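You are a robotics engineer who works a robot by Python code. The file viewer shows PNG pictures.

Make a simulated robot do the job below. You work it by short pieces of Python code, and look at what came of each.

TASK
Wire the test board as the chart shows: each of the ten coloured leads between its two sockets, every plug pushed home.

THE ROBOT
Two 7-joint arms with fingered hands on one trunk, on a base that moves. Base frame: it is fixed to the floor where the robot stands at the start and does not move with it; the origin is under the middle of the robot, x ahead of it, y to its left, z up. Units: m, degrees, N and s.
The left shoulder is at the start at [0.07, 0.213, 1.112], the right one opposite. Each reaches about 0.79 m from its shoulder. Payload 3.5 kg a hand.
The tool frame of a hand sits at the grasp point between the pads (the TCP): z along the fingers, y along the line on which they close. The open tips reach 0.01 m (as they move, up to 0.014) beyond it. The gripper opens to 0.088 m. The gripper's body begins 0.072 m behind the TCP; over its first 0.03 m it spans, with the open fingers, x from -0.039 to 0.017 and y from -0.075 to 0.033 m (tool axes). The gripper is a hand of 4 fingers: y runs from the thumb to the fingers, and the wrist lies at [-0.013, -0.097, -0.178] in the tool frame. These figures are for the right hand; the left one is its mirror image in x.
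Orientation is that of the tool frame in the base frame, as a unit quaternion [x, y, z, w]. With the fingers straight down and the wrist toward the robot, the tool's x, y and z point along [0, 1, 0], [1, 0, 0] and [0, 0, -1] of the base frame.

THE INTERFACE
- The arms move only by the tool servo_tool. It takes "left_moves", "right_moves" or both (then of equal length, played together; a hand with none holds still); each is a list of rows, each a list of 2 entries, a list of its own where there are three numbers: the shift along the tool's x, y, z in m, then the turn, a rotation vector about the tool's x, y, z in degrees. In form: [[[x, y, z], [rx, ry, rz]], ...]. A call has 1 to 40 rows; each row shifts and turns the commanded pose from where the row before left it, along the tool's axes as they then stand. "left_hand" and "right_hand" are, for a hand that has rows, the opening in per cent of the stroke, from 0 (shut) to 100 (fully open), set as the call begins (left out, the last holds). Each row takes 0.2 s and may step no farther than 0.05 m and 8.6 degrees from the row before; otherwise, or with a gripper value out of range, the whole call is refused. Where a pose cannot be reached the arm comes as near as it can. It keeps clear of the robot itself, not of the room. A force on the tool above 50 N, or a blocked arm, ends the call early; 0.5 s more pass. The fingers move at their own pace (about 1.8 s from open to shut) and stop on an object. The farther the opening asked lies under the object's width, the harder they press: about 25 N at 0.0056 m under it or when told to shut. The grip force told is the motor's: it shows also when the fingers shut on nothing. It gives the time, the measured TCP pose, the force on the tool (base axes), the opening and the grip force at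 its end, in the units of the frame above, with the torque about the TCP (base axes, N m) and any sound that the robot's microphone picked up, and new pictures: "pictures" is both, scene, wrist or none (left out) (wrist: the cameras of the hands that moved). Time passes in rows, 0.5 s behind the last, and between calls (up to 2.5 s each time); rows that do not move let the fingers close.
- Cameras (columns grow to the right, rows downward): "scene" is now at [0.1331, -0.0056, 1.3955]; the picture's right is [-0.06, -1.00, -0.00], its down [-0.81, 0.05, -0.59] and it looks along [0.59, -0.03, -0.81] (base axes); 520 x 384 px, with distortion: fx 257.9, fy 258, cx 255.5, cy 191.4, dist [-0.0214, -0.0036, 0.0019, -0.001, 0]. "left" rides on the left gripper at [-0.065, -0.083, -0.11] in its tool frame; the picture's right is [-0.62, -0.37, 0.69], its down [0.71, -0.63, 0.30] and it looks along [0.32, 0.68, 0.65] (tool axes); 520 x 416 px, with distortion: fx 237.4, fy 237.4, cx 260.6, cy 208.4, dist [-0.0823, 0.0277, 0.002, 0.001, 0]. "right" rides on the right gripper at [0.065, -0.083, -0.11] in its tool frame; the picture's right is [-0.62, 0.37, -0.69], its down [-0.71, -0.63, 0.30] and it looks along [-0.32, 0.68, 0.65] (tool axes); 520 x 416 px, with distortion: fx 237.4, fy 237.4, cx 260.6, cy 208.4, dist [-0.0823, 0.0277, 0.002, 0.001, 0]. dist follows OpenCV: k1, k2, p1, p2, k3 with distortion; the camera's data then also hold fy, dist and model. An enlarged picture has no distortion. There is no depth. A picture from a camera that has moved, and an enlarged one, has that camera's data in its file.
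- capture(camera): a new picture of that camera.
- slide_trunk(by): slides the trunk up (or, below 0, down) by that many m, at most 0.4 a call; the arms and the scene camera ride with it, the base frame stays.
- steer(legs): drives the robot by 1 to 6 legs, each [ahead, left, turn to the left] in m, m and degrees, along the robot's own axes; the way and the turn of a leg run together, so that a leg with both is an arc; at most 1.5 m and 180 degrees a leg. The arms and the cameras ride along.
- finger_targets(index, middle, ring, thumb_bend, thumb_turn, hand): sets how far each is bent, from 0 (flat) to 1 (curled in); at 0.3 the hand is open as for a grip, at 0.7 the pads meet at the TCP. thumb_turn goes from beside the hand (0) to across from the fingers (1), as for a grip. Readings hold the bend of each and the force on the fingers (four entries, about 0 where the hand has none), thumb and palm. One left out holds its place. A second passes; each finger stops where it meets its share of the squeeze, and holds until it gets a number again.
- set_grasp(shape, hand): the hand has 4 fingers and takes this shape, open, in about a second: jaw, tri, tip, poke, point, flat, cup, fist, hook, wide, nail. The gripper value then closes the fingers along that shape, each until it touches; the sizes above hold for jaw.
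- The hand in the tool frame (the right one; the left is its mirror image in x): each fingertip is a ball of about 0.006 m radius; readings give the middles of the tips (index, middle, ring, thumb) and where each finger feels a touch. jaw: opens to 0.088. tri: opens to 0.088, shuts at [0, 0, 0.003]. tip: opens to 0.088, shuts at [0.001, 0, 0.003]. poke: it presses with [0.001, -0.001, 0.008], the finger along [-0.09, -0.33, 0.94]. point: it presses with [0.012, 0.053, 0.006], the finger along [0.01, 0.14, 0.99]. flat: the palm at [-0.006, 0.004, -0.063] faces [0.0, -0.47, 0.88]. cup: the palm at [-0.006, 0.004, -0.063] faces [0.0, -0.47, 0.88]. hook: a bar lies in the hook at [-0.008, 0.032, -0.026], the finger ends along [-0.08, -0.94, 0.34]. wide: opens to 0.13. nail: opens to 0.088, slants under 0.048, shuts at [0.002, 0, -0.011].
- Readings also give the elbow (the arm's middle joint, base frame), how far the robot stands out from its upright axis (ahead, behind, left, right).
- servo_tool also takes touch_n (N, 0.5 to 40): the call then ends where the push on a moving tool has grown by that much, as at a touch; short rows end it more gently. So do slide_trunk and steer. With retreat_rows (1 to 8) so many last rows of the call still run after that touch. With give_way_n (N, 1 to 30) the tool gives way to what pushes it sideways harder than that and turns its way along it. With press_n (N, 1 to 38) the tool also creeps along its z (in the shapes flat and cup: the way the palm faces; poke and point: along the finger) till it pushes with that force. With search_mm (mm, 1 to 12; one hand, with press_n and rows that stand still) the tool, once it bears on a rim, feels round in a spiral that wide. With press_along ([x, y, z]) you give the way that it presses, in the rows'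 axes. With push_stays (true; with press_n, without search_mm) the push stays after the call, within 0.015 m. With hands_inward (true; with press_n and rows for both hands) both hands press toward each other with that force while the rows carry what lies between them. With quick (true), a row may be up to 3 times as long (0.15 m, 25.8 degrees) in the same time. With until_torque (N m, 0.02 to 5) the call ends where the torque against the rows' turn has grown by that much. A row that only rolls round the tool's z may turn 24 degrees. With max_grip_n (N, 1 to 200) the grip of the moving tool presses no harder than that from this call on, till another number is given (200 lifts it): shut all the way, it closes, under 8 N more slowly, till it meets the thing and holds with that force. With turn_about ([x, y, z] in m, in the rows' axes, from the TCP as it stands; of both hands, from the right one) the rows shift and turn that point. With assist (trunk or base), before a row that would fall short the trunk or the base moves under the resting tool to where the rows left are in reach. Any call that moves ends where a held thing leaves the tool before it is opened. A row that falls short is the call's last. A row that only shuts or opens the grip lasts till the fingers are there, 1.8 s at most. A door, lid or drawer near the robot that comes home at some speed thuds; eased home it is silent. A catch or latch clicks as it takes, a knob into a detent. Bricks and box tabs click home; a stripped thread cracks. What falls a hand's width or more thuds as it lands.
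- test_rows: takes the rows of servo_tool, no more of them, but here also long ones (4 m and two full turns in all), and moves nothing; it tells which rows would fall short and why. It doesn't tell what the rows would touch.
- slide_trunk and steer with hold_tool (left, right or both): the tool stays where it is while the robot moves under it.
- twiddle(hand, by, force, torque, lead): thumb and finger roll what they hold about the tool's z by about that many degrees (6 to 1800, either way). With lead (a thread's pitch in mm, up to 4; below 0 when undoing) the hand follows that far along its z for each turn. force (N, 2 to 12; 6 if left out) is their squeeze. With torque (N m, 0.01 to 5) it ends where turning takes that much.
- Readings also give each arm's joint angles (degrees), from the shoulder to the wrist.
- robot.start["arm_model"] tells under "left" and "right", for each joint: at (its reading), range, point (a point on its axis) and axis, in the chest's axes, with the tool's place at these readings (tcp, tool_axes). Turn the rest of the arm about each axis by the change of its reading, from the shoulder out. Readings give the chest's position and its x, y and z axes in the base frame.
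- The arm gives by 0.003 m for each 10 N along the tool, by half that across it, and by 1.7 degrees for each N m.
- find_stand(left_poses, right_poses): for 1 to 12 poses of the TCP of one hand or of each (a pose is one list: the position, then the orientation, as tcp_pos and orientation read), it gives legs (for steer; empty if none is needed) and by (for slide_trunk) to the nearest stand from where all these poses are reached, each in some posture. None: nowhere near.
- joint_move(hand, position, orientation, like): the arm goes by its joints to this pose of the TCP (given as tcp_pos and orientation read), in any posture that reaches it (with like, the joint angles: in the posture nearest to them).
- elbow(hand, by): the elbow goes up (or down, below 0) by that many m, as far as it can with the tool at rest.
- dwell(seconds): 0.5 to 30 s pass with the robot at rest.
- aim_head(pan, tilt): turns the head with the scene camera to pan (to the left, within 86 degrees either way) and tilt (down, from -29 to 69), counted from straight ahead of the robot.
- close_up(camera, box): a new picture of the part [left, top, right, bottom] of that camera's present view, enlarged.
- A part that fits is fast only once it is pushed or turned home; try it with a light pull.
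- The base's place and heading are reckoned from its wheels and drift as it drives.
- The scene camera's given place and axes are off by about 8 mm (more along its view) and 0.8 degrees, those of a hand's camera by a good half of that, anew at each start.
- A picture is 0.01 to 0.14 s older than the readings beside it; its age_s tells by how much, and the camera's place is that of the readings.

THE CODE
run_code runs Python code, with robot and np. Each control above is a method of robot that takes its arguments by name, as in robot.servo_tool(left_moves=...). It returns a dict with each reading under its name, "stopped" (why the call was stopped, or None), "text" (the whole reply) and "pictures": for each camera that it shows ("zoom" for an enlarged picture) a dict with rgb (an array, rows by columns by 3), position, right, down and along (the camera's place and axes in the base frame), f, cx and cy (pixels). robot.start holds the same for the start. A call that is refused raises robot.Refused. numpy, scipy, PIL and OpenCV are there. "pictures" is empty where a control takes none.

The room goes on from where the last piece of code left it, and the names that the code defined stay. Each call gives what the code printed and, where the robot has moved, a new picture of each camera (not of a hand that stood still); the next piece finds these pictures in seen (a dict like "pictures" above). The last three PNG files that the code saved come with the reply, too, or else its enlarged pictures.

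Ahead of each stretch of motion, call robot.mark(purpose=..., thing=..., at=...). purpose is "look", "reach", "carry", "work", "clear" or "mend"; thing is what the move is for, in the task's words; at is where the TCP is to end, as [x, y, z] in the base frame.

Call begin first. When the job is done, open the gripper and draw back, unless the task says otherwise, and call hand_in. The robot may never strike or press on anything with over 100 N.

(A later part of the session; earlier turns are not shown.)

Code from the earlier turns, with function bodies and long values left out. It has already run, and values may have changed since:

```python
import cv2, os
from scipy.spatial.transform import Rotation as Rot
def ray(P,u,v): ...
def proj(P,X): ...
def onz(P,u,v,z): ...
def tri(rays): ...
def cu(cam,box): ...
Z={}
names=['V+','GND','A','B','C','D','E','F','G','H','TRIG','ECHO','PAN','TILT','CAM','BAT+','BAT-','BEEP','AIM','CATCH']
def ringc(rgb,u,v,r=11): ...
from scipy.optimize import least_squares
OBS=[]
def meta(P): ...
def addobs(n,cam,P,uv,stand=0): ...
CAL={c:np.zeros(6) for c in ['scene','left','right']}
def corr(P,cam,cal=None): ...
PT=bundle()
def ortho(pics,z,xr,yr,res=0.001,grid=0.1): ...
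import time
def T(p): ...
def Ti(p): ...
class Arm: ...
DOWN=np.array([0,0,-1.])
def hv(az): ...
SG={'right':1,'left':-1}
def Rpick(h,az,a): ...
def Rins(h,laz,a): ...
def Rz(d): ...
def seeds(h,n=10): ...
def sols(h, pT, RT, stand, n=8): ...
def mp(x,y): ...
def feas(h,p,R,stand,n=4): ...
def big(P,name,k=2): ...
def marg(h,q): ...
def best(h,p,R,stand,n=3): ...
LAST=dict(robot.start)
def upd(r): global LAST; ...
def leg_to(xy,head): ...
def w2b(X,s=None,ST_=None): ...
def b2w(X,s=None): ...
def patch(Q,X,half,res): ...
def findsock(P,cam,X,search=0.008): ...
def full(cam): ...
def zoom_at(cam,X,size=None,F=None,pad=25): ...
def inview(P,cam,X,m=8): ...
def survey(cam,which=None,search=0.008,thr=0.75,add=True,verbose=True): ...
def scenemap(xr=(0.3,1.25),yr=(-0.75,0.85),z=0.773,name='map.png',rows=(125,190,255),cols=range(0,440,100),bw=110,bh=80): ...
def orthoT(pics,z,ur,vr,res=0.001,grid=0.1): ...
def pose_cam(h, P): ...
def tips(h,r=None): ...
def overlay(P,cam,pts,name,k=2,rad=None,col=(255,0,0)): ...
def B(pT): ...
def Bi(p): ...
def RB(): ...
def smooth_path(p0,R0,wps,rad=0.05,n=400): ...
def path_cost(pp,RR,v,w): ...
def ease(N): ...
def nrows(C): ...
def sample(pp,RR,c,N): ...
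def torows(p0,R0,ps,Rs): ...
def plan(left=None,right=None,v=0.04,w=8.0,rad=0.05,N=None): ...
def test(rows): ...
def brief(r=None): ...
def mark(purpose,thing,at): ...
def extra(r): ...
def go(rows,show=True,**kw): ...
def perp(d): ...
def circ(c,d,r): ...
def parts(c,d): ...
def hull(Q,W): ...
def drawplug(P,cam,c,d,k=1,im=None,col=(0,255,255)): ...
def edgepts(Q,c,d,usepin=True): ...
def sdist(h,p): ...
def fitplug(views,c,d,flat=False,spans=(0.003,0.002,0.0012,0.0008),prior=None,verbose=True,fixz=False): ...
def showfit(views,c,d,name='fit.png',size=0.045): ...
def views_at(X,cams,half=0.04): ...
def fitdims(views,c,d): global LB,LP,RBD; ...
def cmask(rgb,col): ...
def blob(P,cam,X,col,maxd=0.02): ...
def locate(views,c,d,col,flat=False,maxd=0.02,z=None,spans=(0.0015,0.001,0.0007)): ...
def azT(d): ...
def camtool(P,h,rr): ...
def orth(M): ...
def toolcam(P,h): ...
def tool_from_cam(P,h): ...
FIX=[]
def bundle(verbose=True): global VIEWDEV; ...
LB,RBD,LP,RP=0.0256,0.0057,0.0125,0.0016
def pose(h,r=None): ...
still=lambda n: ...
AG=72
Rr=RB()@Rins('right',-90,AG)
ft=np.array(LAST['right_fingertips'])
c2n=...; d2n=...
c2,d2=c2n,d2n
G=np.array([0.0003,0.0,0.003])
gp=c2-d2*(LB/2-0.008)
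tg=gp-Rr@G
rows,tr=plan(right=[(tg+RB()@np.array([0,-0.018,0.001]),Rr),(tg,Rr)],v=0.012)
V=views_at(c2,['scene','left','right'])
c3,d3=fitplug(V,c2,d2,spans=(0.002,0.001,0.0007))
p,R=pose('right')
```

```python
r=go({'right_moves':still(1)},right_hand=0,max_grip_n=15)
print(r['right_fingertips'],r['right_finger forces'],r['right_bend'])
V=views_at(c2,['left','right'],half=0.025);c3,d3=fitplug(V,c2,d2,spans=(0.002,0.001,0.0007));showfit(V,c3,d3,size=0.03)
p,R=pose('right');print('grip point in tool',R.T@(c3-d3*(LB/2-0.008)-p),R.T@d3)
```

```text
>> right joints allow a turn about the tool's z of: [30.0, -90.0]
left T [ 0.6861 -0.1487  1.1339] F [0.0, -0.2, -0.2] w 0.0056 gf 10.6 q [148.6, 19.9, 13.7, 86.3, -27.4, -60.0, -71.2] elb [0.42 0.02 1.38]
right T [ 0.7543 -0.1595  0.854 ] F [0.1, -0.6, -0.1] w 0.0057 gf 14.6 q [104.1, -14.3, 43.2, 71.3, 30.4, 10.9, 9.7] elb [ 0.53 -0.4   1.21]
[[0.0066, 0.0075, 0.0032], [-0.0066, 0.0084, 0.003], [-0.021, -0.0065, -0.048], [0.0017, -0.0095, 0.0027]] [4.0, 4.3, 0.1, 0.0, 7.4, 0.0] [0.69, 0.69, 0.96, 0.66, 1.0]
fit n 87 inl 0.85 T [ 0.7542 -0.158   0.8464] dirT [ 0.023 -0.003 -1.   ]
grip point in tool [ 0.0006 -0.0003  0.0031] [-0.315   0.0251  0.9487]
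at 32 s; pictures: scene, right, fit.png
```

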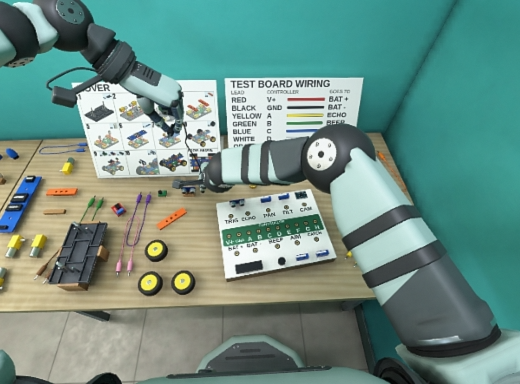

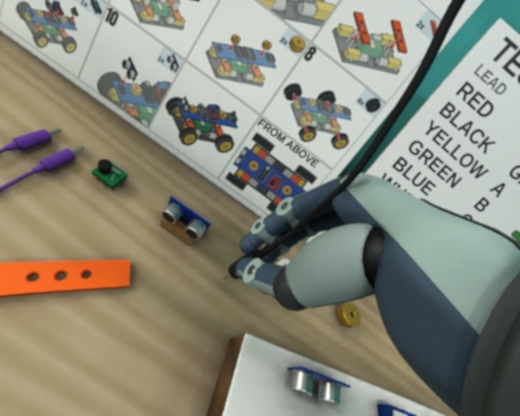

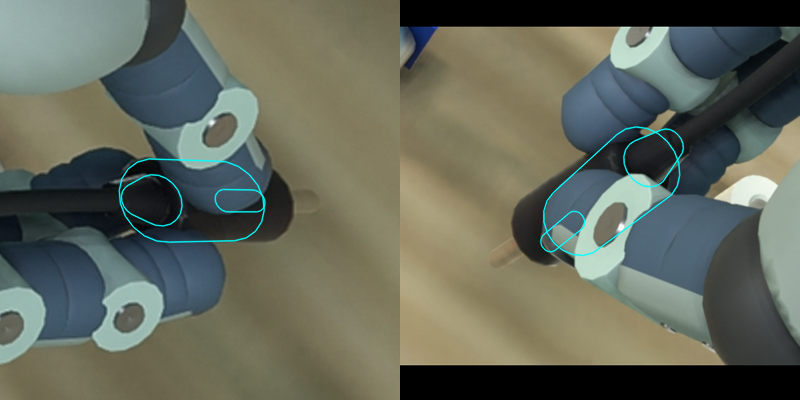

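```python
p,R=pose('right')
def crop2px(view,c,d,xy,size):
    cam,P=view;Q=corr(P,cam);u,v=proj(Q,c+d*0.003);r=size*Q['f']/((c-Q['position'])@Q['along']);k=400/(2*r)
    return Q,(u+(xy[0]-200)/k,v+(xy[1]-200)/k)
rs=[ray(*(lambda a:(a[0],*a[1]))(crop2px(V[0],c3,d3,(317,202),0.03))),ray(*(lambda a:(a[0],*a[1]))(crop2px(V[1],c3,d3,(94,262),0.03)))]
tip,e=tri(rs);print('tip in tool',R.T@(tip-p),e)
dd=tip-(p+R@np.array([0.0006,-0.0003,0.003]));dd/=np.linalg.norm(dd)
c4,d4=fitplug(V,tip-dd*(LB/2+LP),dd,spans=(0.0012,0.001,0.0007));showfit(V,c4,d4,size=0.03)
print('grip point in tool',R.T@(c4-d4*(LB/2-0.008)-p),R.T@d4,'tip',R.T@(c4+d4*(LB/2+LP)-p))
```

```text
tip in tool [-0.0048 -0.0055  0.0364] [np.float64(0.0004154636124509567), np.float64(0.0004154636124508518)]
fit n 98 inl 0.85 T [ 0.7514 -0.1559  0.8475] dirT [-0.21   0.188 -0.96 ]
grip point in tool [ 0.002  -0.0019  0.0027] [-0.1206 -0.207   0.9709] tip [-0.0016 -0.0082  0.0319]
at 32 s; pictures: fit.png
```

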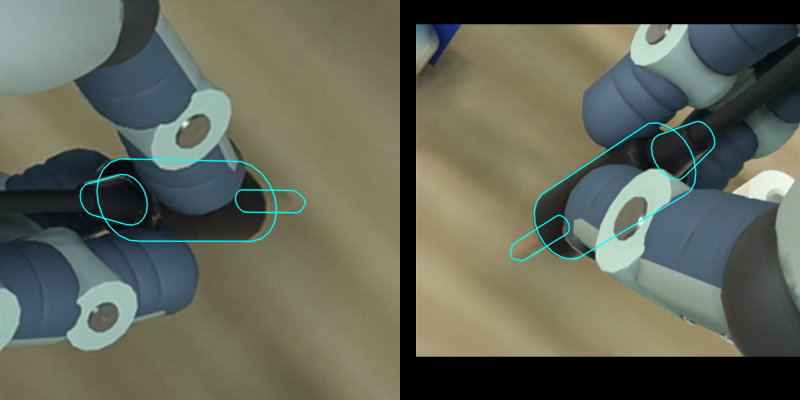

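```python
pl,Rl=pose('left');pr,Rr_=pose('right')
Rr2=RB()@Rins('right',-85,80)
rows,tr=plan(left=[(B([0.64,-0.115,1.04]),Rl),(B([0.60,-0.165,0.945]),Rl)],right=[(B([0.71,-0.28,0.94]),Rr2),(B([0.65,-0.27,1.075]),Rr2)],v=0.03);print(len(rows['left_moves']));test(rows)
print([round(float(np.linalg.norm(a-b)),3) for a,b in zip(tr['left'][0],tr['right'][0])])
def hand_spheres(h):
    S=[(0.003,0.009,0.002,0.010),(0,-0.011,0.002,0.010),(0,0.022,-0.02,0.017),(0,-0.026,-0.02,0.013),(-0.018,0.018,-0.03,0.018),(0,-0.028,-0.05,0.019),(-0.008,0.012,-0.055,0.028),(-0.011,-0.015,-0.08,0.031),(-0.0126,-0.045,-0.11,0.04),(-0.0126,-0.064,-0.134,0.042),(-0.0126,-0.097,-0.178,0.045),(0.069,-0.092,-0.118,0.02),(0.045,-0.083,-0.125,0.014)]
    S=np.array(S);S[:,0]*=SG[h];return S
HS={h:hand_spheres(h) for h in SG}
def hgap(pl,Rl,pr,Rr):
    a=HS['left'][:,:3]@Rl.T+pl;b=HS['right'][:,:3]@Rr.T+pr
    return (np.linalg.norm(a[:,None]-b[None],axis=2)-HS['left'][:,3,None]-HS['right'][None,:,3]).min()
def gaps(tr):
    n=len(next(iter(tr.values()))[0]);g={h:(tr[h] if h in tr else ([pose(h)[0]]*n,[pose(h)[1]]*n)) for h in SG}
    return np.array([hgap(g['left'][0][i],g['left'][1][i],g['right'][0][i],g['right'][1][i]) for i in range(n)])
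print(np.round(gaps(tr),3))
```

```text
13
TEST: every row is in reach
left fingertips at the last pose, as now bent (base frame): [[0.617, -0.003, 0.94], [0.62, 0.009, 0.994], [0.633, 0.013, 1.001], [0.615, 0.015, 0.942]]
right fingertips at the last pose, as now bent (base frame): [[0.697, -0.069, 1.073], [0.704, -0.083, 1.07], [0.698, -0.107, 1.12], [0.686, -0.079, 1.074]]
[0.283, 0.267, 0.244, 0.221, 0.206, 0.194, 0.179, 0.161, 0.148, 0.148, 0.16, 0.17, 0.174]
[0.077 0.071 0.065 0.045 0.038 0.043 0.053 0.061 0.08  0.081 0.079 0.083 0.086]
at 32 s; pictures: scene
```

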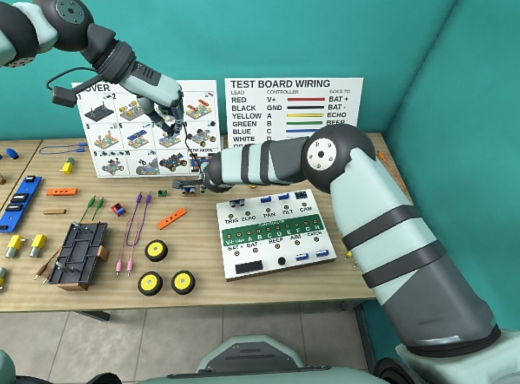

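```python
mark('carry','black lead',tr['right'][0][-1])
r=go(rows)
p,R=pose('right');Z['a']=zoom_at('scene',[p,pose('left')[0]],size=170)
```

```text
>> left joints allow a turn about the tool's z of: [90.0, -90.0]
>> right joints allow a turn about the tool's z of: [50.0, -240.0]
left T [ 0.5996 -0.1645  0.9439] F [1.0, 0.0, -0.4] w 0.005 gf 10.0 q [140.1, 13.9, 2.7, 116.8, -27.3, -23.8, -92.6] elb [0.45 0.   1.36]
right T [ 0.6478 -0.2682  1.0762] F [-0.7, -0.4, -0.4] w 0.0042 gf 15.0 q [147.8, 8.4, 54.4, 114.7, 42.2, -3.6, 14.7] elb [ 0.42 -0.52  1.4 ]
at 36 s; pictures: scene, right, left, 205_zoom.png
```

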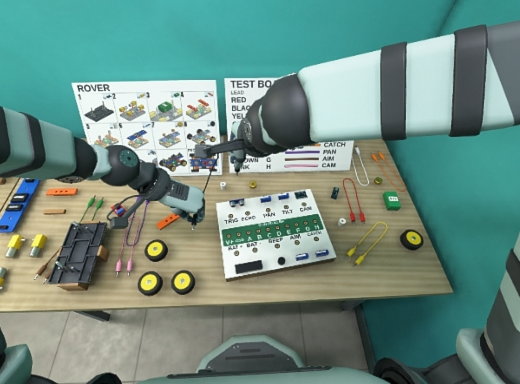

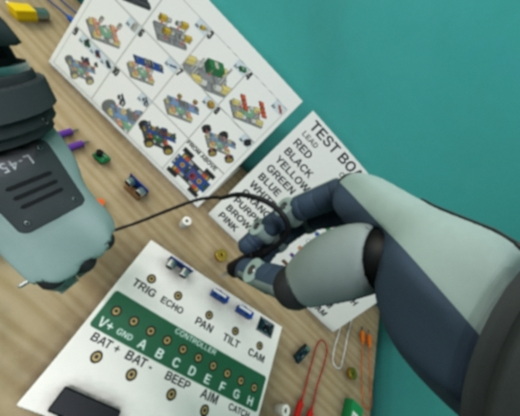

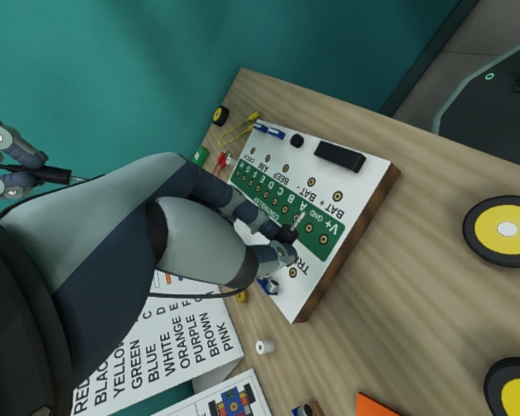

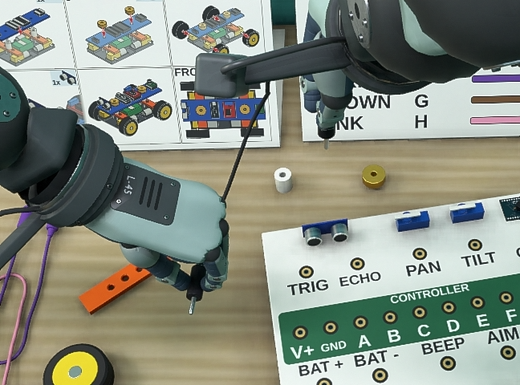

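```python
p,R=pose('right')
dt=np.array([-0.1,-0.18,0.97]);dt/=np.linalg.norm(dt);c=p+R@(np.array([0.001,-0.001,0.003])+dt*0.005);d=R@dt
V=[('scene',zoom_at('scene',c+d*0.01,size=87)),('left',cu('left',[0,120,110,220])),('right',zoom_at('right',c+d*0.01,size=87))]
showfit(V,c,d,size=0.03)
```

```text
at 36 s; pictures: fit.png
```

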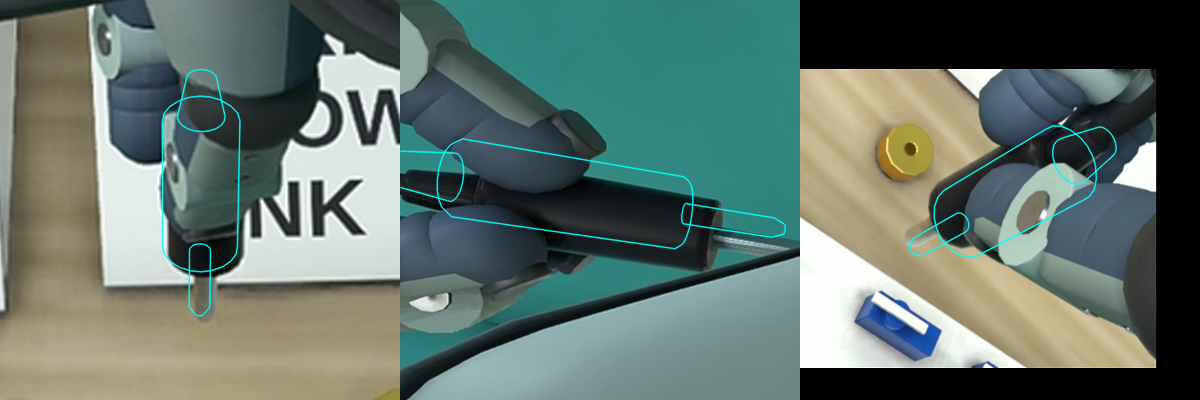

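```python
def cr(view,c,d,xy,size):
    Q,uv=crop2px(view,c,d,xy,size);return ray(Q,*uv)
front,e=tri([cr(V[0],c,d,(205,256),0.03),cr(V[1],c,d,(317,236),0.03)]);print(e)
tip,e=tri([cr(V[0],c,d,(206,320),0.03),cr(V[2],c,d,(108,243),0.03)]);print(e,R.T@(tip-p),R.T@(front-p))
d5=R@np.array([-0.12,-0.15,0.98]);d5/=np.linalg.norm(d5)
c5,d5=fitplug(V,front-d5*LB/2,d5,spans=(0.0015,0.001,0.0007));showfit(V,c5,d5,size=0.03)
print('grip point in tool',R.T@(c5-d5*(LB/2-0.008)-p),R.T@d5,'tip',R.T@(c5+d5*(LB/2+LP)-p))
print(LAST['right_fingertips'],LAST['right_finger forces'],LAST['right_bend'])
```

```text
[np.float64(9.660533647796864e-05), np.float64(9.66053364781123e-05)]
[np.float64(0.00017906386055945503), np.float64(0.00017906386055946505)] [-0.0043 -0.0025  0.0398] [-0.0024 -0.0016  0.0248]
fit n 173 inl 0.84 T [ 0.6484 -0.2665  1.064 ] dirT [-0.14   0.021 -0.99 ]
grip point in tool [0.0001 0.0013 0.0076] [-0.1364 -0.1464  0.9798] tip [-0.004  -0.0031  0.0371]
[[0.0083, 0.0046, 0.0021], [-0.0066, 0.0084, 0.003], [-0.0211, -0.0035, -0.0548], [0.001, -0.0085, 0.0026]] [7.3, 10.9, 0.0, 0.0, 12.9, 0.0] [0.7, 0.68, 1.0, 0.67, 1.0]
at 36 s; pictures: fit.png
```

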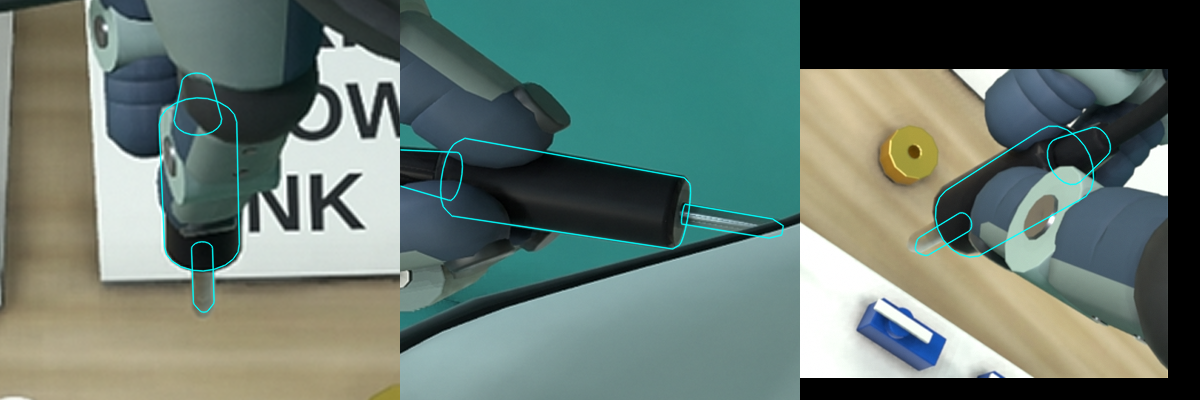

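```python
INH={'right':(R.T@(c5-p),R.T@d5)}
Rl2=RB()@Rins('left',90,AG)
sb=B([0.635,-0.095,0.92])
rows,tr=plan(left=[(B([0.605,-0.125,0.945]),pose('left')[1]),(sb,Rl2)],v=0.03);print(np.round(gaps(tr),3))
rows['left_moves']=still(3)+rows['left_moves'];test(rows)
mark('reach','black lead',sb)
r=go(rows,left_hand=40)
r=upd(robot.set_grasp(shape='tri',hand='left'))
print(r['right_fingertips'],r['right_finger forces'])
```

```text
[0.089 0.099 0.117 0.121 0.125 0.129 0.133 0.138 0.144 0.15  0.156 0.162 0.157 0.151 0.146 0.143 0.141]
TEST: every row is in reach
left fingertips at the last pose, as now bent (base frame): [[0.642, 0.083, 0.917], [0.625, 0.103, 0.965], [0.62, 0.118, 0.966], [0.625, 0.078, 0.918]]
>> left joints allow a turn about the tool's z of: [210.0, -230.0]
left T [ 0.6338 -0.0972  0.9217] F [0.6, -0.4, -0.4] w 0.0324 gf 0.1 q [141.3, 24.5, 1.3, 130.6, -7.0, 23.0, -15.3] elb [0.44 0.05 1.35]
right T [ 0.648  -0.2679  1.076 ] F [-0.3, -0.6, -0.1] w 0.0034 gf 12.2 q [147.8, 8.4, 54.4, 114.6, 42.2, -3.7, 14.7] elb [ 0.42 -0.52  1.4 ]
[[0.0063, 0.0044, 0.0033], [-0.0082, 0.0073, 0.0041], [-0.0211, -0.0035, -0.0548], [0.0026, -0.0062, 0.0024]] [6.3, 9.6, 0.1, 0.0, 10.1, 0.0]
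at 43 s; pictures: scene, left
```

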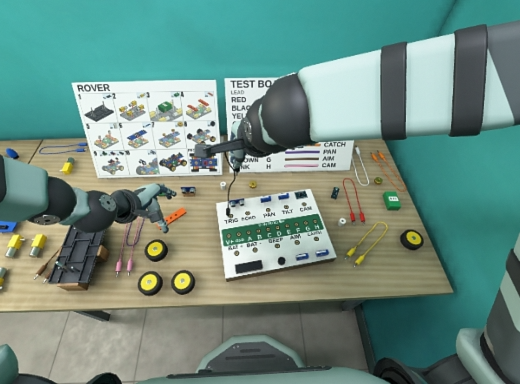

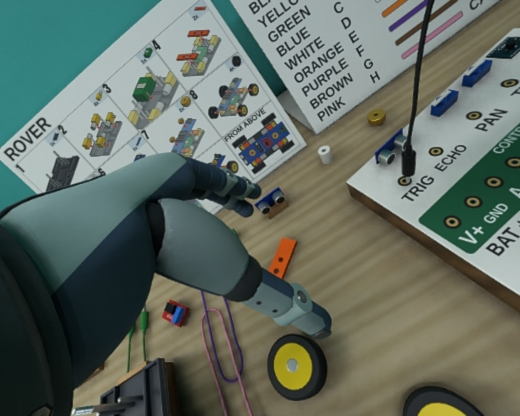

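```python
p,R=pose('right');c5=p+R@INH['right'][0];d5=R@INH['right'][1]
V=[('scene',zoom_at('scene',c5+d5*0.01,size=87)),('right',zoom_at('right',c5+d5*0.01,size=87))]
showfit(V,c5,d5,'fit2.png',size=0.03)
Fs,Fl=full('scene'),full('left')
c2,e=tri([ray(corr(Fs,'scene'),229,213),ray(corr(Fl,'left'),409,163)]);print(Bi(c2),e)
V2=views_at(c2,['scene','left','right']);showfit(V2,c2,DOWN)
```

```text
[ 0.6757 -0.2339  0.836 ] [np.float64(0.0018415867452330698), np.float64(0.0018415867452330314)]
at 43 s; pictures: fit2.png, fit.png
```

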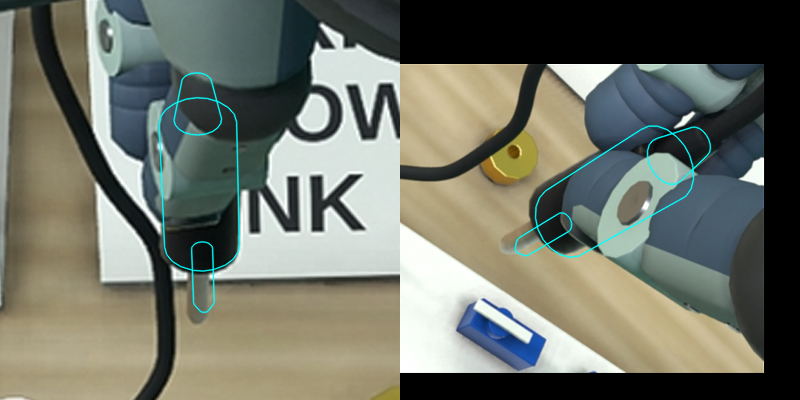

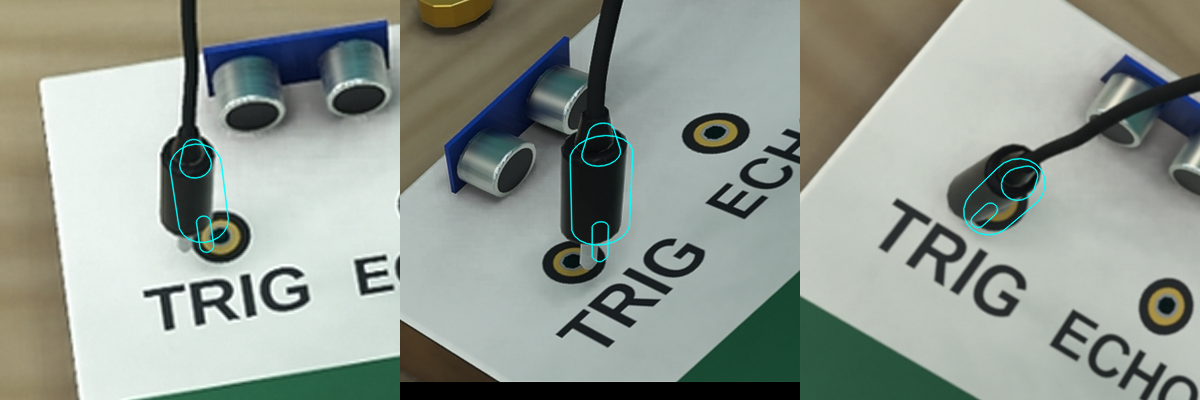

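```python
c2,e=tri([cr(V2[0],c2,DOWN,(187,192),0.045),cr(V2[1],c2,DOWN,(194,185),0.045),cr(V2[2],c2,DOWN,(190,186),0.045)]);print(e)
c2,d2=fitplug(V2,c2,DOWN,spans=(0.002,0.001,0.0007));showfit(V2,c2,d2)
GD=0.012
gp=c2-d2*(LB/2-GD);tg=gp-Rl2@np.array([-0.0003,0,0.003])
rows,tr=plan(left=[(tg+RB()@np.array([0,0.06,0.025]),Rl2),(tg+RB()@np.array([0,0.025,0.003]),Rl2)],v=0.03);print(np.round(gaps(tr),3));test(rows)
rows['right_moves']=still(len(rows['left_moves']))
mark('reach','black lead',tg)
r=go(rows,left_hand=33,max_grip_n=7)
print(r['right_fingertips'],r['right_finger forces'],r['left_fingertips'])
V2=views_at(c2,['scene','left','right']);c2,d2=fitplug(V2,c2,d2,spans=(0.003,0.002,0.001,0.0007));showfit(V2,c2,d2)
overlay(V2[1][1],'left',tips('left')[[0,1,3]],'a.png',k=1,rad=0.0055);
```

```text
[np.float64(0.0010736066202606369), np.float64(0.0007103649116924353), np.float64(0.0008809215583244949)]
fit n 157 inl 0.9 T [ 0.6754 -0.2313  0.8401] dirT [-0.069  0.093 -0.993]
[0.136 0.127 0.112 0.095 0.084 0.081 0.083 0.083]
TEST: every row is in reach
left fingertips at the last pose, as now bent (base frame): [[0.751, -0.003, 0.844], [0.744, 0.009, 0.839], [0.687, 0.022, 0.884], [0.654, -0.024, 0.844]]
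>> left joints allow a turn about the tool's z of: [220.0, -50.0]
>> right joints allow a turn about the tool's z of: [50.0, -240.0]
left T [ 0.6748 -0.2054  0.8445] F [-0.1, 0.6, 0.3] w 0.0284 gf 0.0 q [120.4, 6.2, 17.6, 114.7, 2.6, 30.7, 3.9] elb [ 0.51 -0.05  1.28]
right T [ 0.6479 -0.2683  1.0761] F [0.4, 0.3, -0.5] w 0.0019 gf 7.0 q [147.8, 8.4, 54.4, 114.7, 42.3, -3.7, 14.8] elb [ 0.42 -0.52  1.4 ]
[[0.0075, 0.0034, 0.0031], [-0.0063, 0.0081, 0.0041], [-0.0211, -0.0035, -0.0548], [0.0019, -0.0076, 0.0012]] [4.2, 8.0, 0.1, 0.0, 7.0, 0.0] [[-0.0074, 0.0216, 0.0038], [0.0081, 0.0204, 0.0028], [0.0209, -0.0059, -0.0457], [0.0002, -0.0211, 0.0029]]
fit n 152 inl 0.86 T [ 0.6693 -0.2311  0.8442] dirT [-0.067  0.091 -0.994]
at 45 s; pictures: scene, left, fit.png, a.png
```

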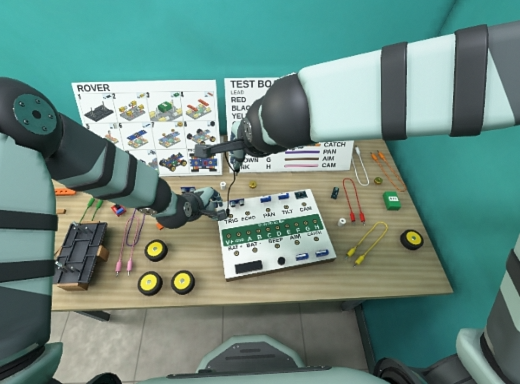

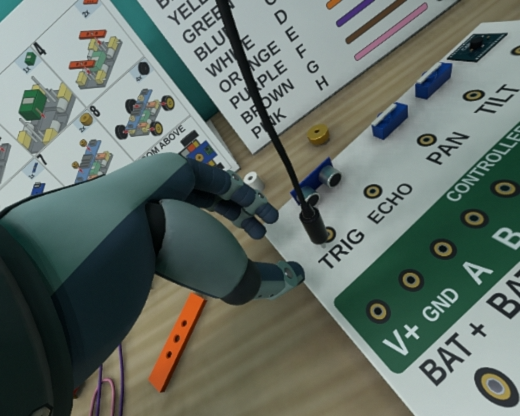

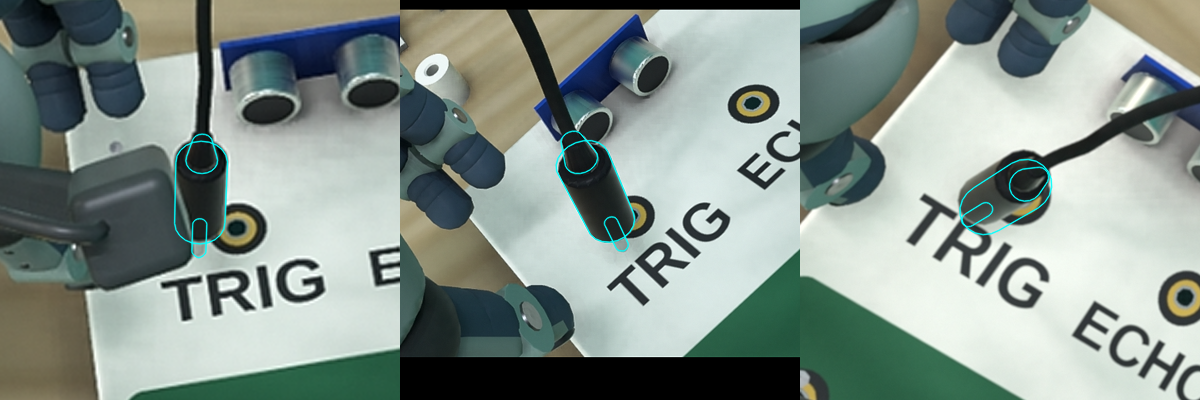

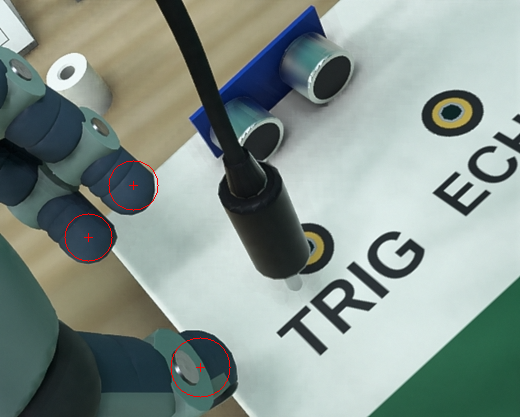

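```python
ft=np.array(LAST['left_fingertips'])
FIX.append(('left',toolcam(V2[1][1],'left'),(131,186),ft[0],0.0005));FIX.append(('left',toolcam(V2[1][1],'left'),(90,238),ft[1],0.0005))
FIX[:]=[f for i,f in enumerate(FIX) if i!=1]
for cam in ('scene','left','right'): survey(cam,search=0.005,thr=0.76)
bundle()
```

```text
scene V+ 0.8 [0.1 0.1] | scene GND 0.79 [0.1 0.1] | scene A 0.78 [0.1 0.1] | scene B 0.78 [0.1 0.1] | scene C 0.78 [0.1 0.1] | scene D 0.77 [0.1 0.1] | scene E 0.78 [0.1 0.1] | scene F 0.78 [0.1 0.1] | scene TRIG 0.75 [ 0.1 -0.1] | scene ECHO 0.79 [0.1 0.1] | scene PAN 0.78 [0.1 0.1] | scene TILT 0.77 [0.1 0.1] | scene BAT+ 0.82 [0.1 0.1] | scene BAT- 0.82 [0.1 0.1] | scene BEEP 0.8 [0.1 0.1] | scene AIM 0.79 [0.1 0.1] | scene G 0.81 [0.  0.1] | scene H 0.81 [0.  0.1] | scene CAM 0.8 [0.1 0.1] | scene CATCH 0.81 [0. 0.] | 
left TRIG 0.61 [-0.7 -1.2] | left ECHO 0.81 [-0.6 -0.3] | left V+ 0.82 [-0.3 -0.7] | left GND 0.8 [-0.3 -0.5] | left PAN 0.8 [-0.7 -0.1] | left TILT 0.79 [-0.7  0.2] | left A 0.8 [-0.3 -0.3] | left B 0.8 [-0.4 -0.2] | left BAT+ 0.8 [ 0.1 -0.5] | left C 0.8 [-0.4  0. ] | 
right GND 0.8 [-0.7  1.5] | right A 0.79 [-0.7  1.5] | right B 0.8 [-0.7  1.5] | right BAT+ 0.82 [-0.7  1.3] | right BAT- 0.82 [-0.6  1.5] | right BEEP 0.8 [-0.6  1.6] | right V+ 0.43 [-0.2  1.7] | right C 0.79 [-0.7  1.6] | right TRIG 0.46 [-0.8  0.8] | right ECHO 0.78 [-0.8  1.6] | right D 0.76 [-0.7  1.7] | right E 0.77 [-0.7  1.8] | right F 0.75 [-0.7  1.8] | right G 0.77 [-0.7  2. ] | right H 0.76 [-0.8  2.1] | right PAN 0.76 [-0.9  1.7] | right TILT 0.76 [-0.9  1.8] | right CAM 0.75 [-1.   2.1] | 
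cost 20.9 501 view dev 0.67 0.053 fix res mm [[0.8, -0.2], [-0.7, -0.9], [-2.0, -0.0], [-0.2, -0.3], [-0.1, 0.1], [0.4, -0.1], [-0.5, -0.1]]
scene [-3.6 -3.8 -9.7] [-1.07  0.26 -0.93] sd [1.6 1.4 1.2] [0.11 0.13 0.11]
left [-3.2  5.7  5.1] [-0.04  0.22  0.34] sd [0.4 0.4 1. ] [0.1  0.09 0.1 ]
right [-1.5 -3.2  1.6] [ 0.52 -0.06  0.38] sd [0.5 0.5 1.1] [0.12 0.12 0.1 ]
stand 1 [-2.9074  2.7242  0.2571] V+ [ 0.6629 -0.0545  0.7965] H [ 0.7656 -0.2841  0.7965] pitch 0.02794330538290798 sd [1.0639 0.7677 0.9648]
at 45 s; pictures: 248_zoom.png, 249_zoom.png, 250_zoom.png
```

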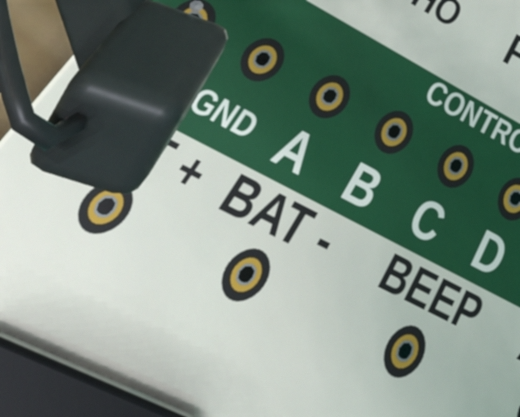

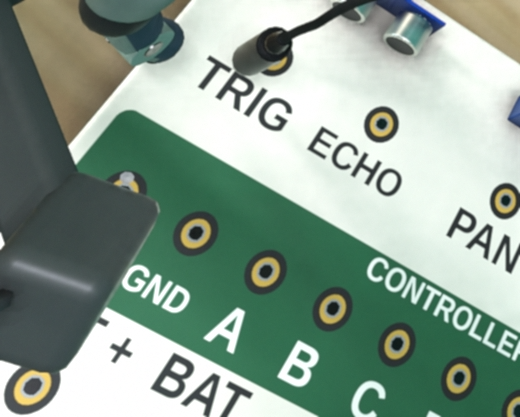

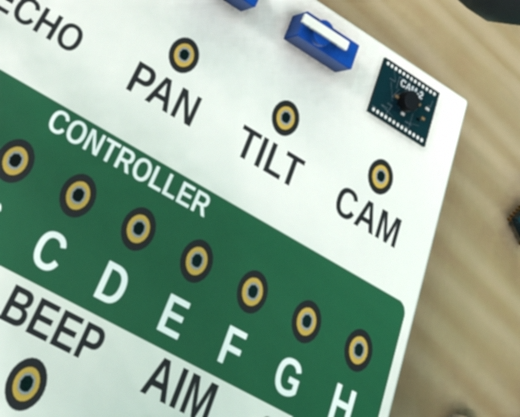

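```python
ADJ={}
def corr(P,cam,cal=None,adj=True):
    c=(CAL if cal is None else cal)[cam].copy()
    if adj:
        a=ADJ.get((cam,)+tuple(np.round(P['position'],4)))
        if a is not None: c=c+a
    R=orth(np.array([P['right'],P['down'],P['along']]).T);R2=R@Rot.from_rotvec(c[3:]).as_matrix()
    Q=dict(P);Q['position']=np.array(P['position'])+R@c[:3];Q['right'],Q['down'],Q['along']=R2.T
    return Q
PLUGGED={}
def pnp(cam,thr=0.74,search=0.004,keep=False,verbose=True):
    n0=len(OBS);survey(cam,which=[n for n in names if n not in PLUGGED],search=search,thr=thr,verbose=False);ob=OBS[n0:]
    if not keep: del OBS[n0:]
    if not ob: print(cam,'pnp: no sockets');return None
    key=(cam,)+tuple(np.round(ob[0][2]['position'],4));ADJ.pop(key,None)
    def f(x):
        cal={cam:CAL[cam]+x};r=[(proj(corr(o[2],cam,cal,False),w2b(PT[o[0]]))-[o[3],o[4]])/0.6 for o in ob]
        return np.concatenate(r+[x[:3]/0.001,x[3:]/np.radians(0.12)])
    s=least_squares(f,np.zeros(6),x_scale=0.001,loss='soft_l1');ADJ[key]=s.x
    if verbose: print(cam,'pnp',len(ob),'adj mm',np.round(s.x[:3]*1000,1),'deg',np.round(np.degrees(s.x[3:]),2),'rms px',round(float(np.sqrt(np.mean(s.fun[:-6]**2))*0.6),2))
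    return s.x
def truetool(h,P=None):
    """tool pose as the hand camera's (board-corrected) pose gives it"""
    P=full(h) if P is None else P;Q=corr(P,h);Qt=corr(toolcam(P,h),h,adj=False)
    R=np.array([Q['right'],Q['down'],Q['along']]).T@np.array([Qt['right'],Qt['down'],Qt['along']]);return Q['position']-R@Qt['position'],R
for cam in('left','right'): pnp(cam)
for h in SG: print(h,(truetool(h)[0]-pose(h)[0])*1000,np.degrees(Rot.from_matrix(truetool(h)[1]@pose(h)[1].T).as_rotvec()))
V2=views_at(c2,['scene','left','right']);c2,d2=locate(V2,c2,d2,'black');showfit(V2,c2,d2)
```

```text
left pnp 9 adj mm [-0.7  0.2 -0.3] deg [0.   0.   0.04] rms px 0.04
right pnp 15 adj mm [0.5 0.5 0. ] deg [-0.04  0.06 -0.03] rms px 0.08
right [ 1.2294 -0.1592 -1.995 ] [-0.0639  0.1049  0.1685]
left [ 0.4181  0.5197 -0.1715] [ 0.0101 -0.1096 -0.1074]
ray miss mm [0.8 0.4 0.7]
fit n 154 inl 0.91 T [ 0.6729 -0.2313  0.8405] dirT [ 0.021  0.069 -0.997]
at 45 s; pictures: fit.png
```

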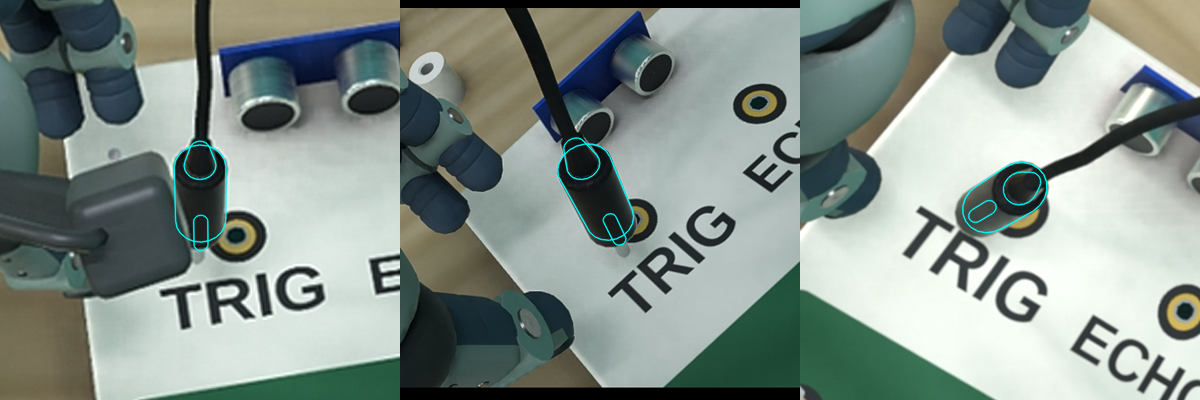

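```python
def outline(o,C,D):
    """C,D: (n,3). 3D outline points (n,m,3), outward 3D directions (n,m,3), weights (n,m), part ids (m,)"""
    v=C-o;dist=np.linalg.norm(v,axis=1,keepdims=True);v=v/dist
    e1=np.cross(D,v);sn=np.linalg.norm(e1,axis=1,keepdims=True);e1=e1/np.maximum(sn,1e-6);e2=np.cross(D,e1);cs=(D*v).sum(1,keepdims=True)
    e2=e2*np.sign(-(e2*v).sum(1,keepdims=True)*cs+1e-12)   # toward the pin side in the picture
    up=np.cross(v,e1);up*=np.sign((up*D).sum(1,keepdims=True)+1e-12)
    P=[];N=[];Wt=[];ids=[];one=np.ones(len(C))
    def add(p,n,w,i): P.append(p);N.append(n);Wt.append(w*one);ids.append(i)
    ac=np.abs(cs);sn_=sn[:,0];ac_=ac[:,0]
    for s in np.linspace(-LB/2+0.001,LB/2-0.001,9):
        for g in(-1,1): add(C+D*s+g*RBD*e1,g*e1,1,0)
    for g in(-1,1):
        for th in np.radians(np.linspace(15,165,11)):
            n=np.cos(th)*e1*(ac+0.15)+g*np.sin(th)*up;n=n/np.linalg.norm(n,axis=1,keepdims=True)
            w=1.0 if abs(np.cos(th))*RBD>(0.0022 if g>0 else 0.0036) else 0.25
            add(C+g*D*(LB/2-0.0002)+(RBD-0.0003)*(np.cos(th)*e1+g*np.sin(th)*e2),n,w,0)
    for s in np.linspace(0.002,LP-0.002,5):
        vis=np.clip((s*sn_-RBD*ac_)/0.0005,0,1)*(cs[:,0]>0)+(cs[:,0]<=0)*1.0
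        for g in(-1,1): add(C+D*(LB/2+s)+g*RP*e1,g*e1,vis,1)
    vis=np.clip((LP*sn_+RP-RBD*ac_-0.0008)/0.0005,0,1)
    for th in np.radians([30,60,90,120,150]):
        n=np.cos(th)*e1+np.sin(th)*up;add(C+D*(LB/2+LP-RP)+RP*0.95*n,n,vis*1.2,1)
    return np.stack(P,1),np.stack(N,1),np.stack(Wt,1),np.array(ids)
def projb(Q,W):
    L=(W-Q['position'])@np.array([Q['right'],Q['down'],Q['along']]).T
    return np.stack([Q['cx']+Q['f']*L[...,0]/L[...,2],Q['cy']+Q['f']*L[...,1]/L[...,2]],-1).astype(np.float32)
def cem(views,c,d,col,sp=0.003,sa=8,flat=False,z=None,keys=None,prior=None,iters=16,n=500,verbose=True,seed=0):
    rg=np.random.default_rng(seed);Qs=[corr(P,cam) for cam,P in views];c=np.array(c,float);d=np.array(d,float)/np.linalg.norm(d)
    ims=[np.dstack([np.sqrt(P['rgb'].astype(np.float32)+4),cmask(P['rgb'],col).astype(np.float32)]) for _,P in views]
    a,b=perp(d);mu=np.zeros(5);Cv=np.diag([sp**2]*3+[np.radians(sa)**2]*2)
    def poses(X):
        C=c+X[:,:3];D=d+X[:,3:4]*a+X[:,4:5]*b
        if flat: D[:,2]=0
        if z is not None: C[:,2]=z
        return C,D/np.linalg.norm(D,axis=1,keepdims=True)
    def score(X,dl,bl):
        C,D=poses(X);tot=np.zeros(len(X));each=[]
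        for Q,im in zip(Qs,bl):
            P,N,Wt,ids=outline(Q['position'],C,D);dd=np.where(ids==1,min(dl,0.001),dl)[None,:,None]
            ui,uo=projb(Q,P-N*dd),projb(Q,P+N*dd)
            I=cv2.remap(im,ui[...,0],ui[...,1],cv2.INTER_LINEAR,borderMode=cv2.BORDER_REPLICATE);O=cv2.remap(im,uo[...,0],uo[...,1],cv2.INTER_LINEAR,borderMode=cv2.BORDER_REPLICATE)
            df=(I-O)[...,:3];m=df.mean(-1,keepdims=True);g=np.sqrt(m[...,0]**2+3*((df-m)**2).sum(-1))
            e=np.where(ids==1,g/(g+0.8),0.6*g/(g+2.0)+0.5*(I[...,3]-O[...,3]))
            s=(e*Wt).sum(1);each.append(s);tot+=s
        if keys:
            for i,s,uv in keys:
                Q=Qs[i];W=C+D*s;mm=Q['f']/((c-Q['position'])@Q['along']);tot-=1.5*(np.linalg.norm(projb(Q,W)-uv,axis=1)/mm/0.0005)**2
        if prior is not None: tot-=prior(C,D)
        return tot,each
    for k,dl in enumerate(np.geomspace(0.002,0.0004,iters)):
        bl=[cv2.GaussianBlur(im,(0,0),max(0.7,0.55*dl*Q['f']/((c-Q['position'])@Q['along']))) for im,Q in zip(ims,Qs)]
        X=rg.multivariate_normal(mu,Cv,n);X[0]=mu;s,_=score(X,dl,bl);el=X[np.argsort(-s)[:n//10]]
        Cv=0.35*Cv+0.65*((el-mu).T@(el-mu)/len(el))+np.diag([1e-9]*3+[1e-6]*2);mu=el.mean(0)
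    s,each=score(mu[None],dl,bl);C,D=poses(mu[None])
    if verbose: print('cem',[round(float(e[0]),1) for e in each],'T',np.round(Bi(C[0]),4),'dirT',np.round(RB().T@D[0],3))
    return C[0],D[0]
t0=time.time()
for seed in range(3): cc,dd=cem(V2,c2,d2,'black',seed=seed)
print(time.time()-t0);c2,d2=cc,dd;showfit(V2,c2,d2,size=0.03)
```

```text
cem [19.6, 28.5, 20.5] T [ 0.673  -0.2311  0.8389] dirT [-0.092  0.097 -0.991]
cem [19.6, 28.5, 20.5] T [ 0.673  -0.2311  0.8388] dirT [-0.092  0.097 -0.991]
cem [19.6, 28.5, 20.5] T [ 0.673  -0.2311  0.8388] dirT [-0.092  0.097 -0.991]
2.6286396980285645
at 45 s; pictures: fit.png
```

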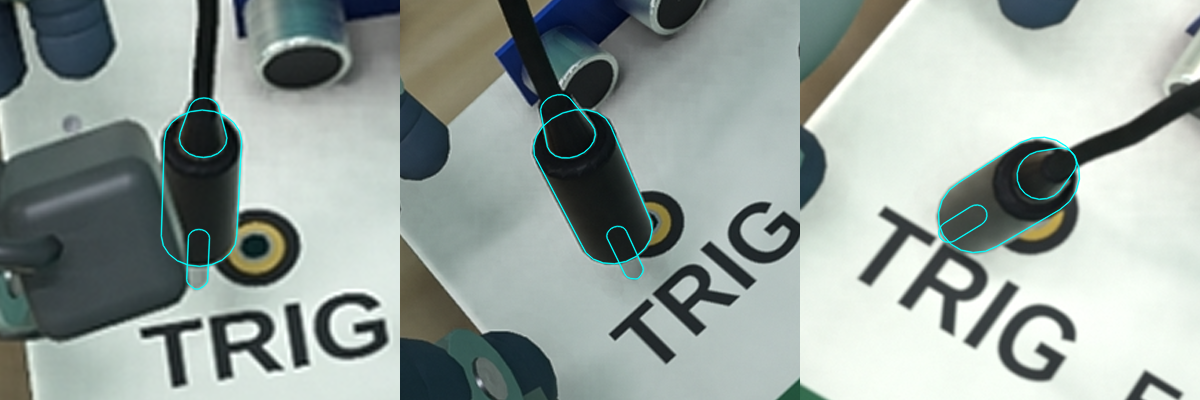

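```python
Rl3=RB()@Rins('left',90,79)
gp=c2-d2*(LB/2-GD)
def tooloff(h): return truetool(h)[0]-pose(h)[0]
tg=gp-Rl3@np.array([-0.0003,0,0.003])-tooloff('left')
rows,tr=plan(left=[(tg,Rl3)],v=0.01)
mark('reach','black lead',tg)
r=go(rows,show=False)
r=go({'left_moves':still(1)},left_hand=0,max_grip_n=12)
print(r['left_fingertips'],r['left_finger forces'],r['left_bend'])
def inhand(h,cams,col,guess=None,sp=0.002,sa=8,show='fit.png',half=0.025):
    for cam in cams:
        if cam!='scene': pnp(cam,verbose=False)
    p,R=truetool(h)
    ct,dt=guess if guess is not None else INH[h]
    c,d=p+R@ct,R@dt;V=views_at(c+d*0.005,cams,half=half)
    ft=np.array(LAST[h+'_fingertips']);mid=p+R@(((ft[0]+ft[1])/2*0.55+ft[3]*0.45) if LAST[h+'_shape']=='tri' else (ft[0]+ft[3])/2)
    def prior(C,D):
        e=mid-C;e=e-D*(e*D).sum(1,keepdims=True);return (np.linalg.norm(e,axis=1)/0.001)**2*1.0
    c,d=cem(V,c,d,col,sp=sp,sa=sa,prior=prior)
    if show: showfit(V,c,d,show,size=0.03)
    INH[h]=(R.T@(c-p),R.T@d);print(h,'in hand c',INH[h][0],'d',INH[h][1],'tip',R.T@(c+d*(LB/2+LP)-p),'depth from rear mm',round(float((mid-(c-d*LB/2))@d)*1000,1))
    return c,d,V
c,d,V=inhand('left',['scene','left','right'],'black',(np.array([0,0,0.004]),np.array([0.1,-0.1,0.99])))
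```

```text
>> left joints allow a turn about the tool's z of: [230.0, -20.0]
>> left joints allow a turn about the tool's z of: [230.0, -20.0]
left T [ 0.6733 -0.2294  0.8432] F [-1.2, -0.7, 0.7] w 0.0049 gf 8.0 q [121.0, -3.3, 23.2, 112.8, 16.7, 29.3, 15.5] elb [ 0.51 -0.1   1.29]
right T [ 0.6482 -0.2687  1.0761] F [-0.4, -0.4, -0.2] w 0.0019 gf 7.1 q [147.8, 8.4, 54.4, 114.7, 42.3, -3.7, 14.8] elb [ 0.42 -0.52  1.4 ]
[[-0.0085, 0.0112, 0.003], [0.0079, 0.0023, 0.0009], [0.0207, -0.0061, -0.0502], [0.0002, -0.006, 0.0026]] [6.1, 2.5, 0.0, 0.0, 5.9, 0.0] [0.64, 0.72, 0.98, 0.69, 1.0]
cem [12.8, 14.2, 12.7] T [ 0.673  -0.2335  0.8371] dirT [-0.518 -0.41  -0.751]
left in hand c [-0.0023 -0.0006  0.0058] d [-0.2555 -0.521   0.8144] tip [-0.0088 -0.0138  0.0264] depth from rear mm 8.5
at 49 s; pictures: scene, left, fit.png
```

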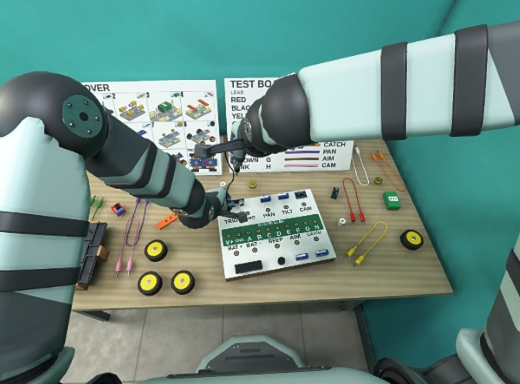

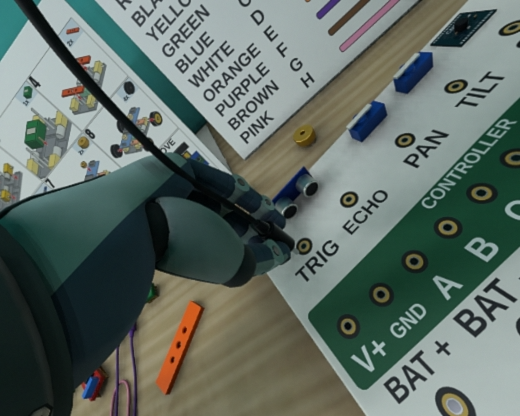

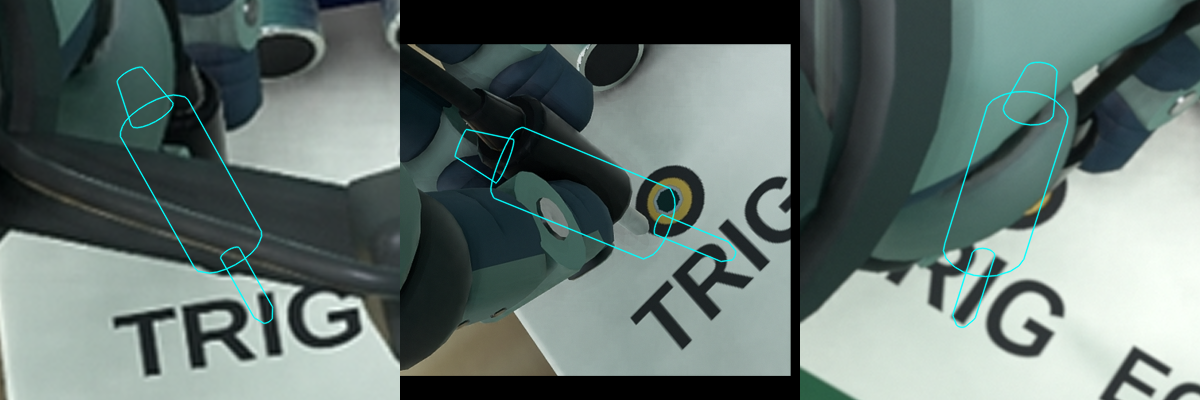

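```python
c,d,V=inhand('left',['left'],'black',(np.array([-0.003,0.003,0.004]),np.array([0.15,-0.05,0.99])),show='fit2.png')
c,d,V=inhand('right',['scene','right'],'black',(np.array([-0.001,0.0,0.015]),np.array([-0.12,-0.15,0.98])))
print(LAST['right_fingertips'])
```

```text
cem [19.1] T [ 0.6768 -0.2306  0.8427] dirT [-0.465 -0.406 -0.787]
left in hand c [-0.0006  0.0032 -0.0002] d [-0.2443 -0.4675  0.8496] tip [-0.0068 -0.0086  0.0213] depth from rear mm 15.8
cem [20.8, 23.4] T [ 0.6481 -0.2672  1.0641] dirT [-0.151  0.082 -0.985]
right in hand c [-0.    -0.001  0.01 ] d [-0.074  -0.1497  0.986 ] tip [-0.0019 -0.0047  0.0349] depth from rear mm 5.2
[[0.0075, 0.0034, 0.0031], [-0.0063, 0.0081, 0.0041], [-0.0211, -0.0035, -0.0548], [0.0019, -0.0076, 0.0012]]
at 49 s; pictures: fit2.png, fit.png
```

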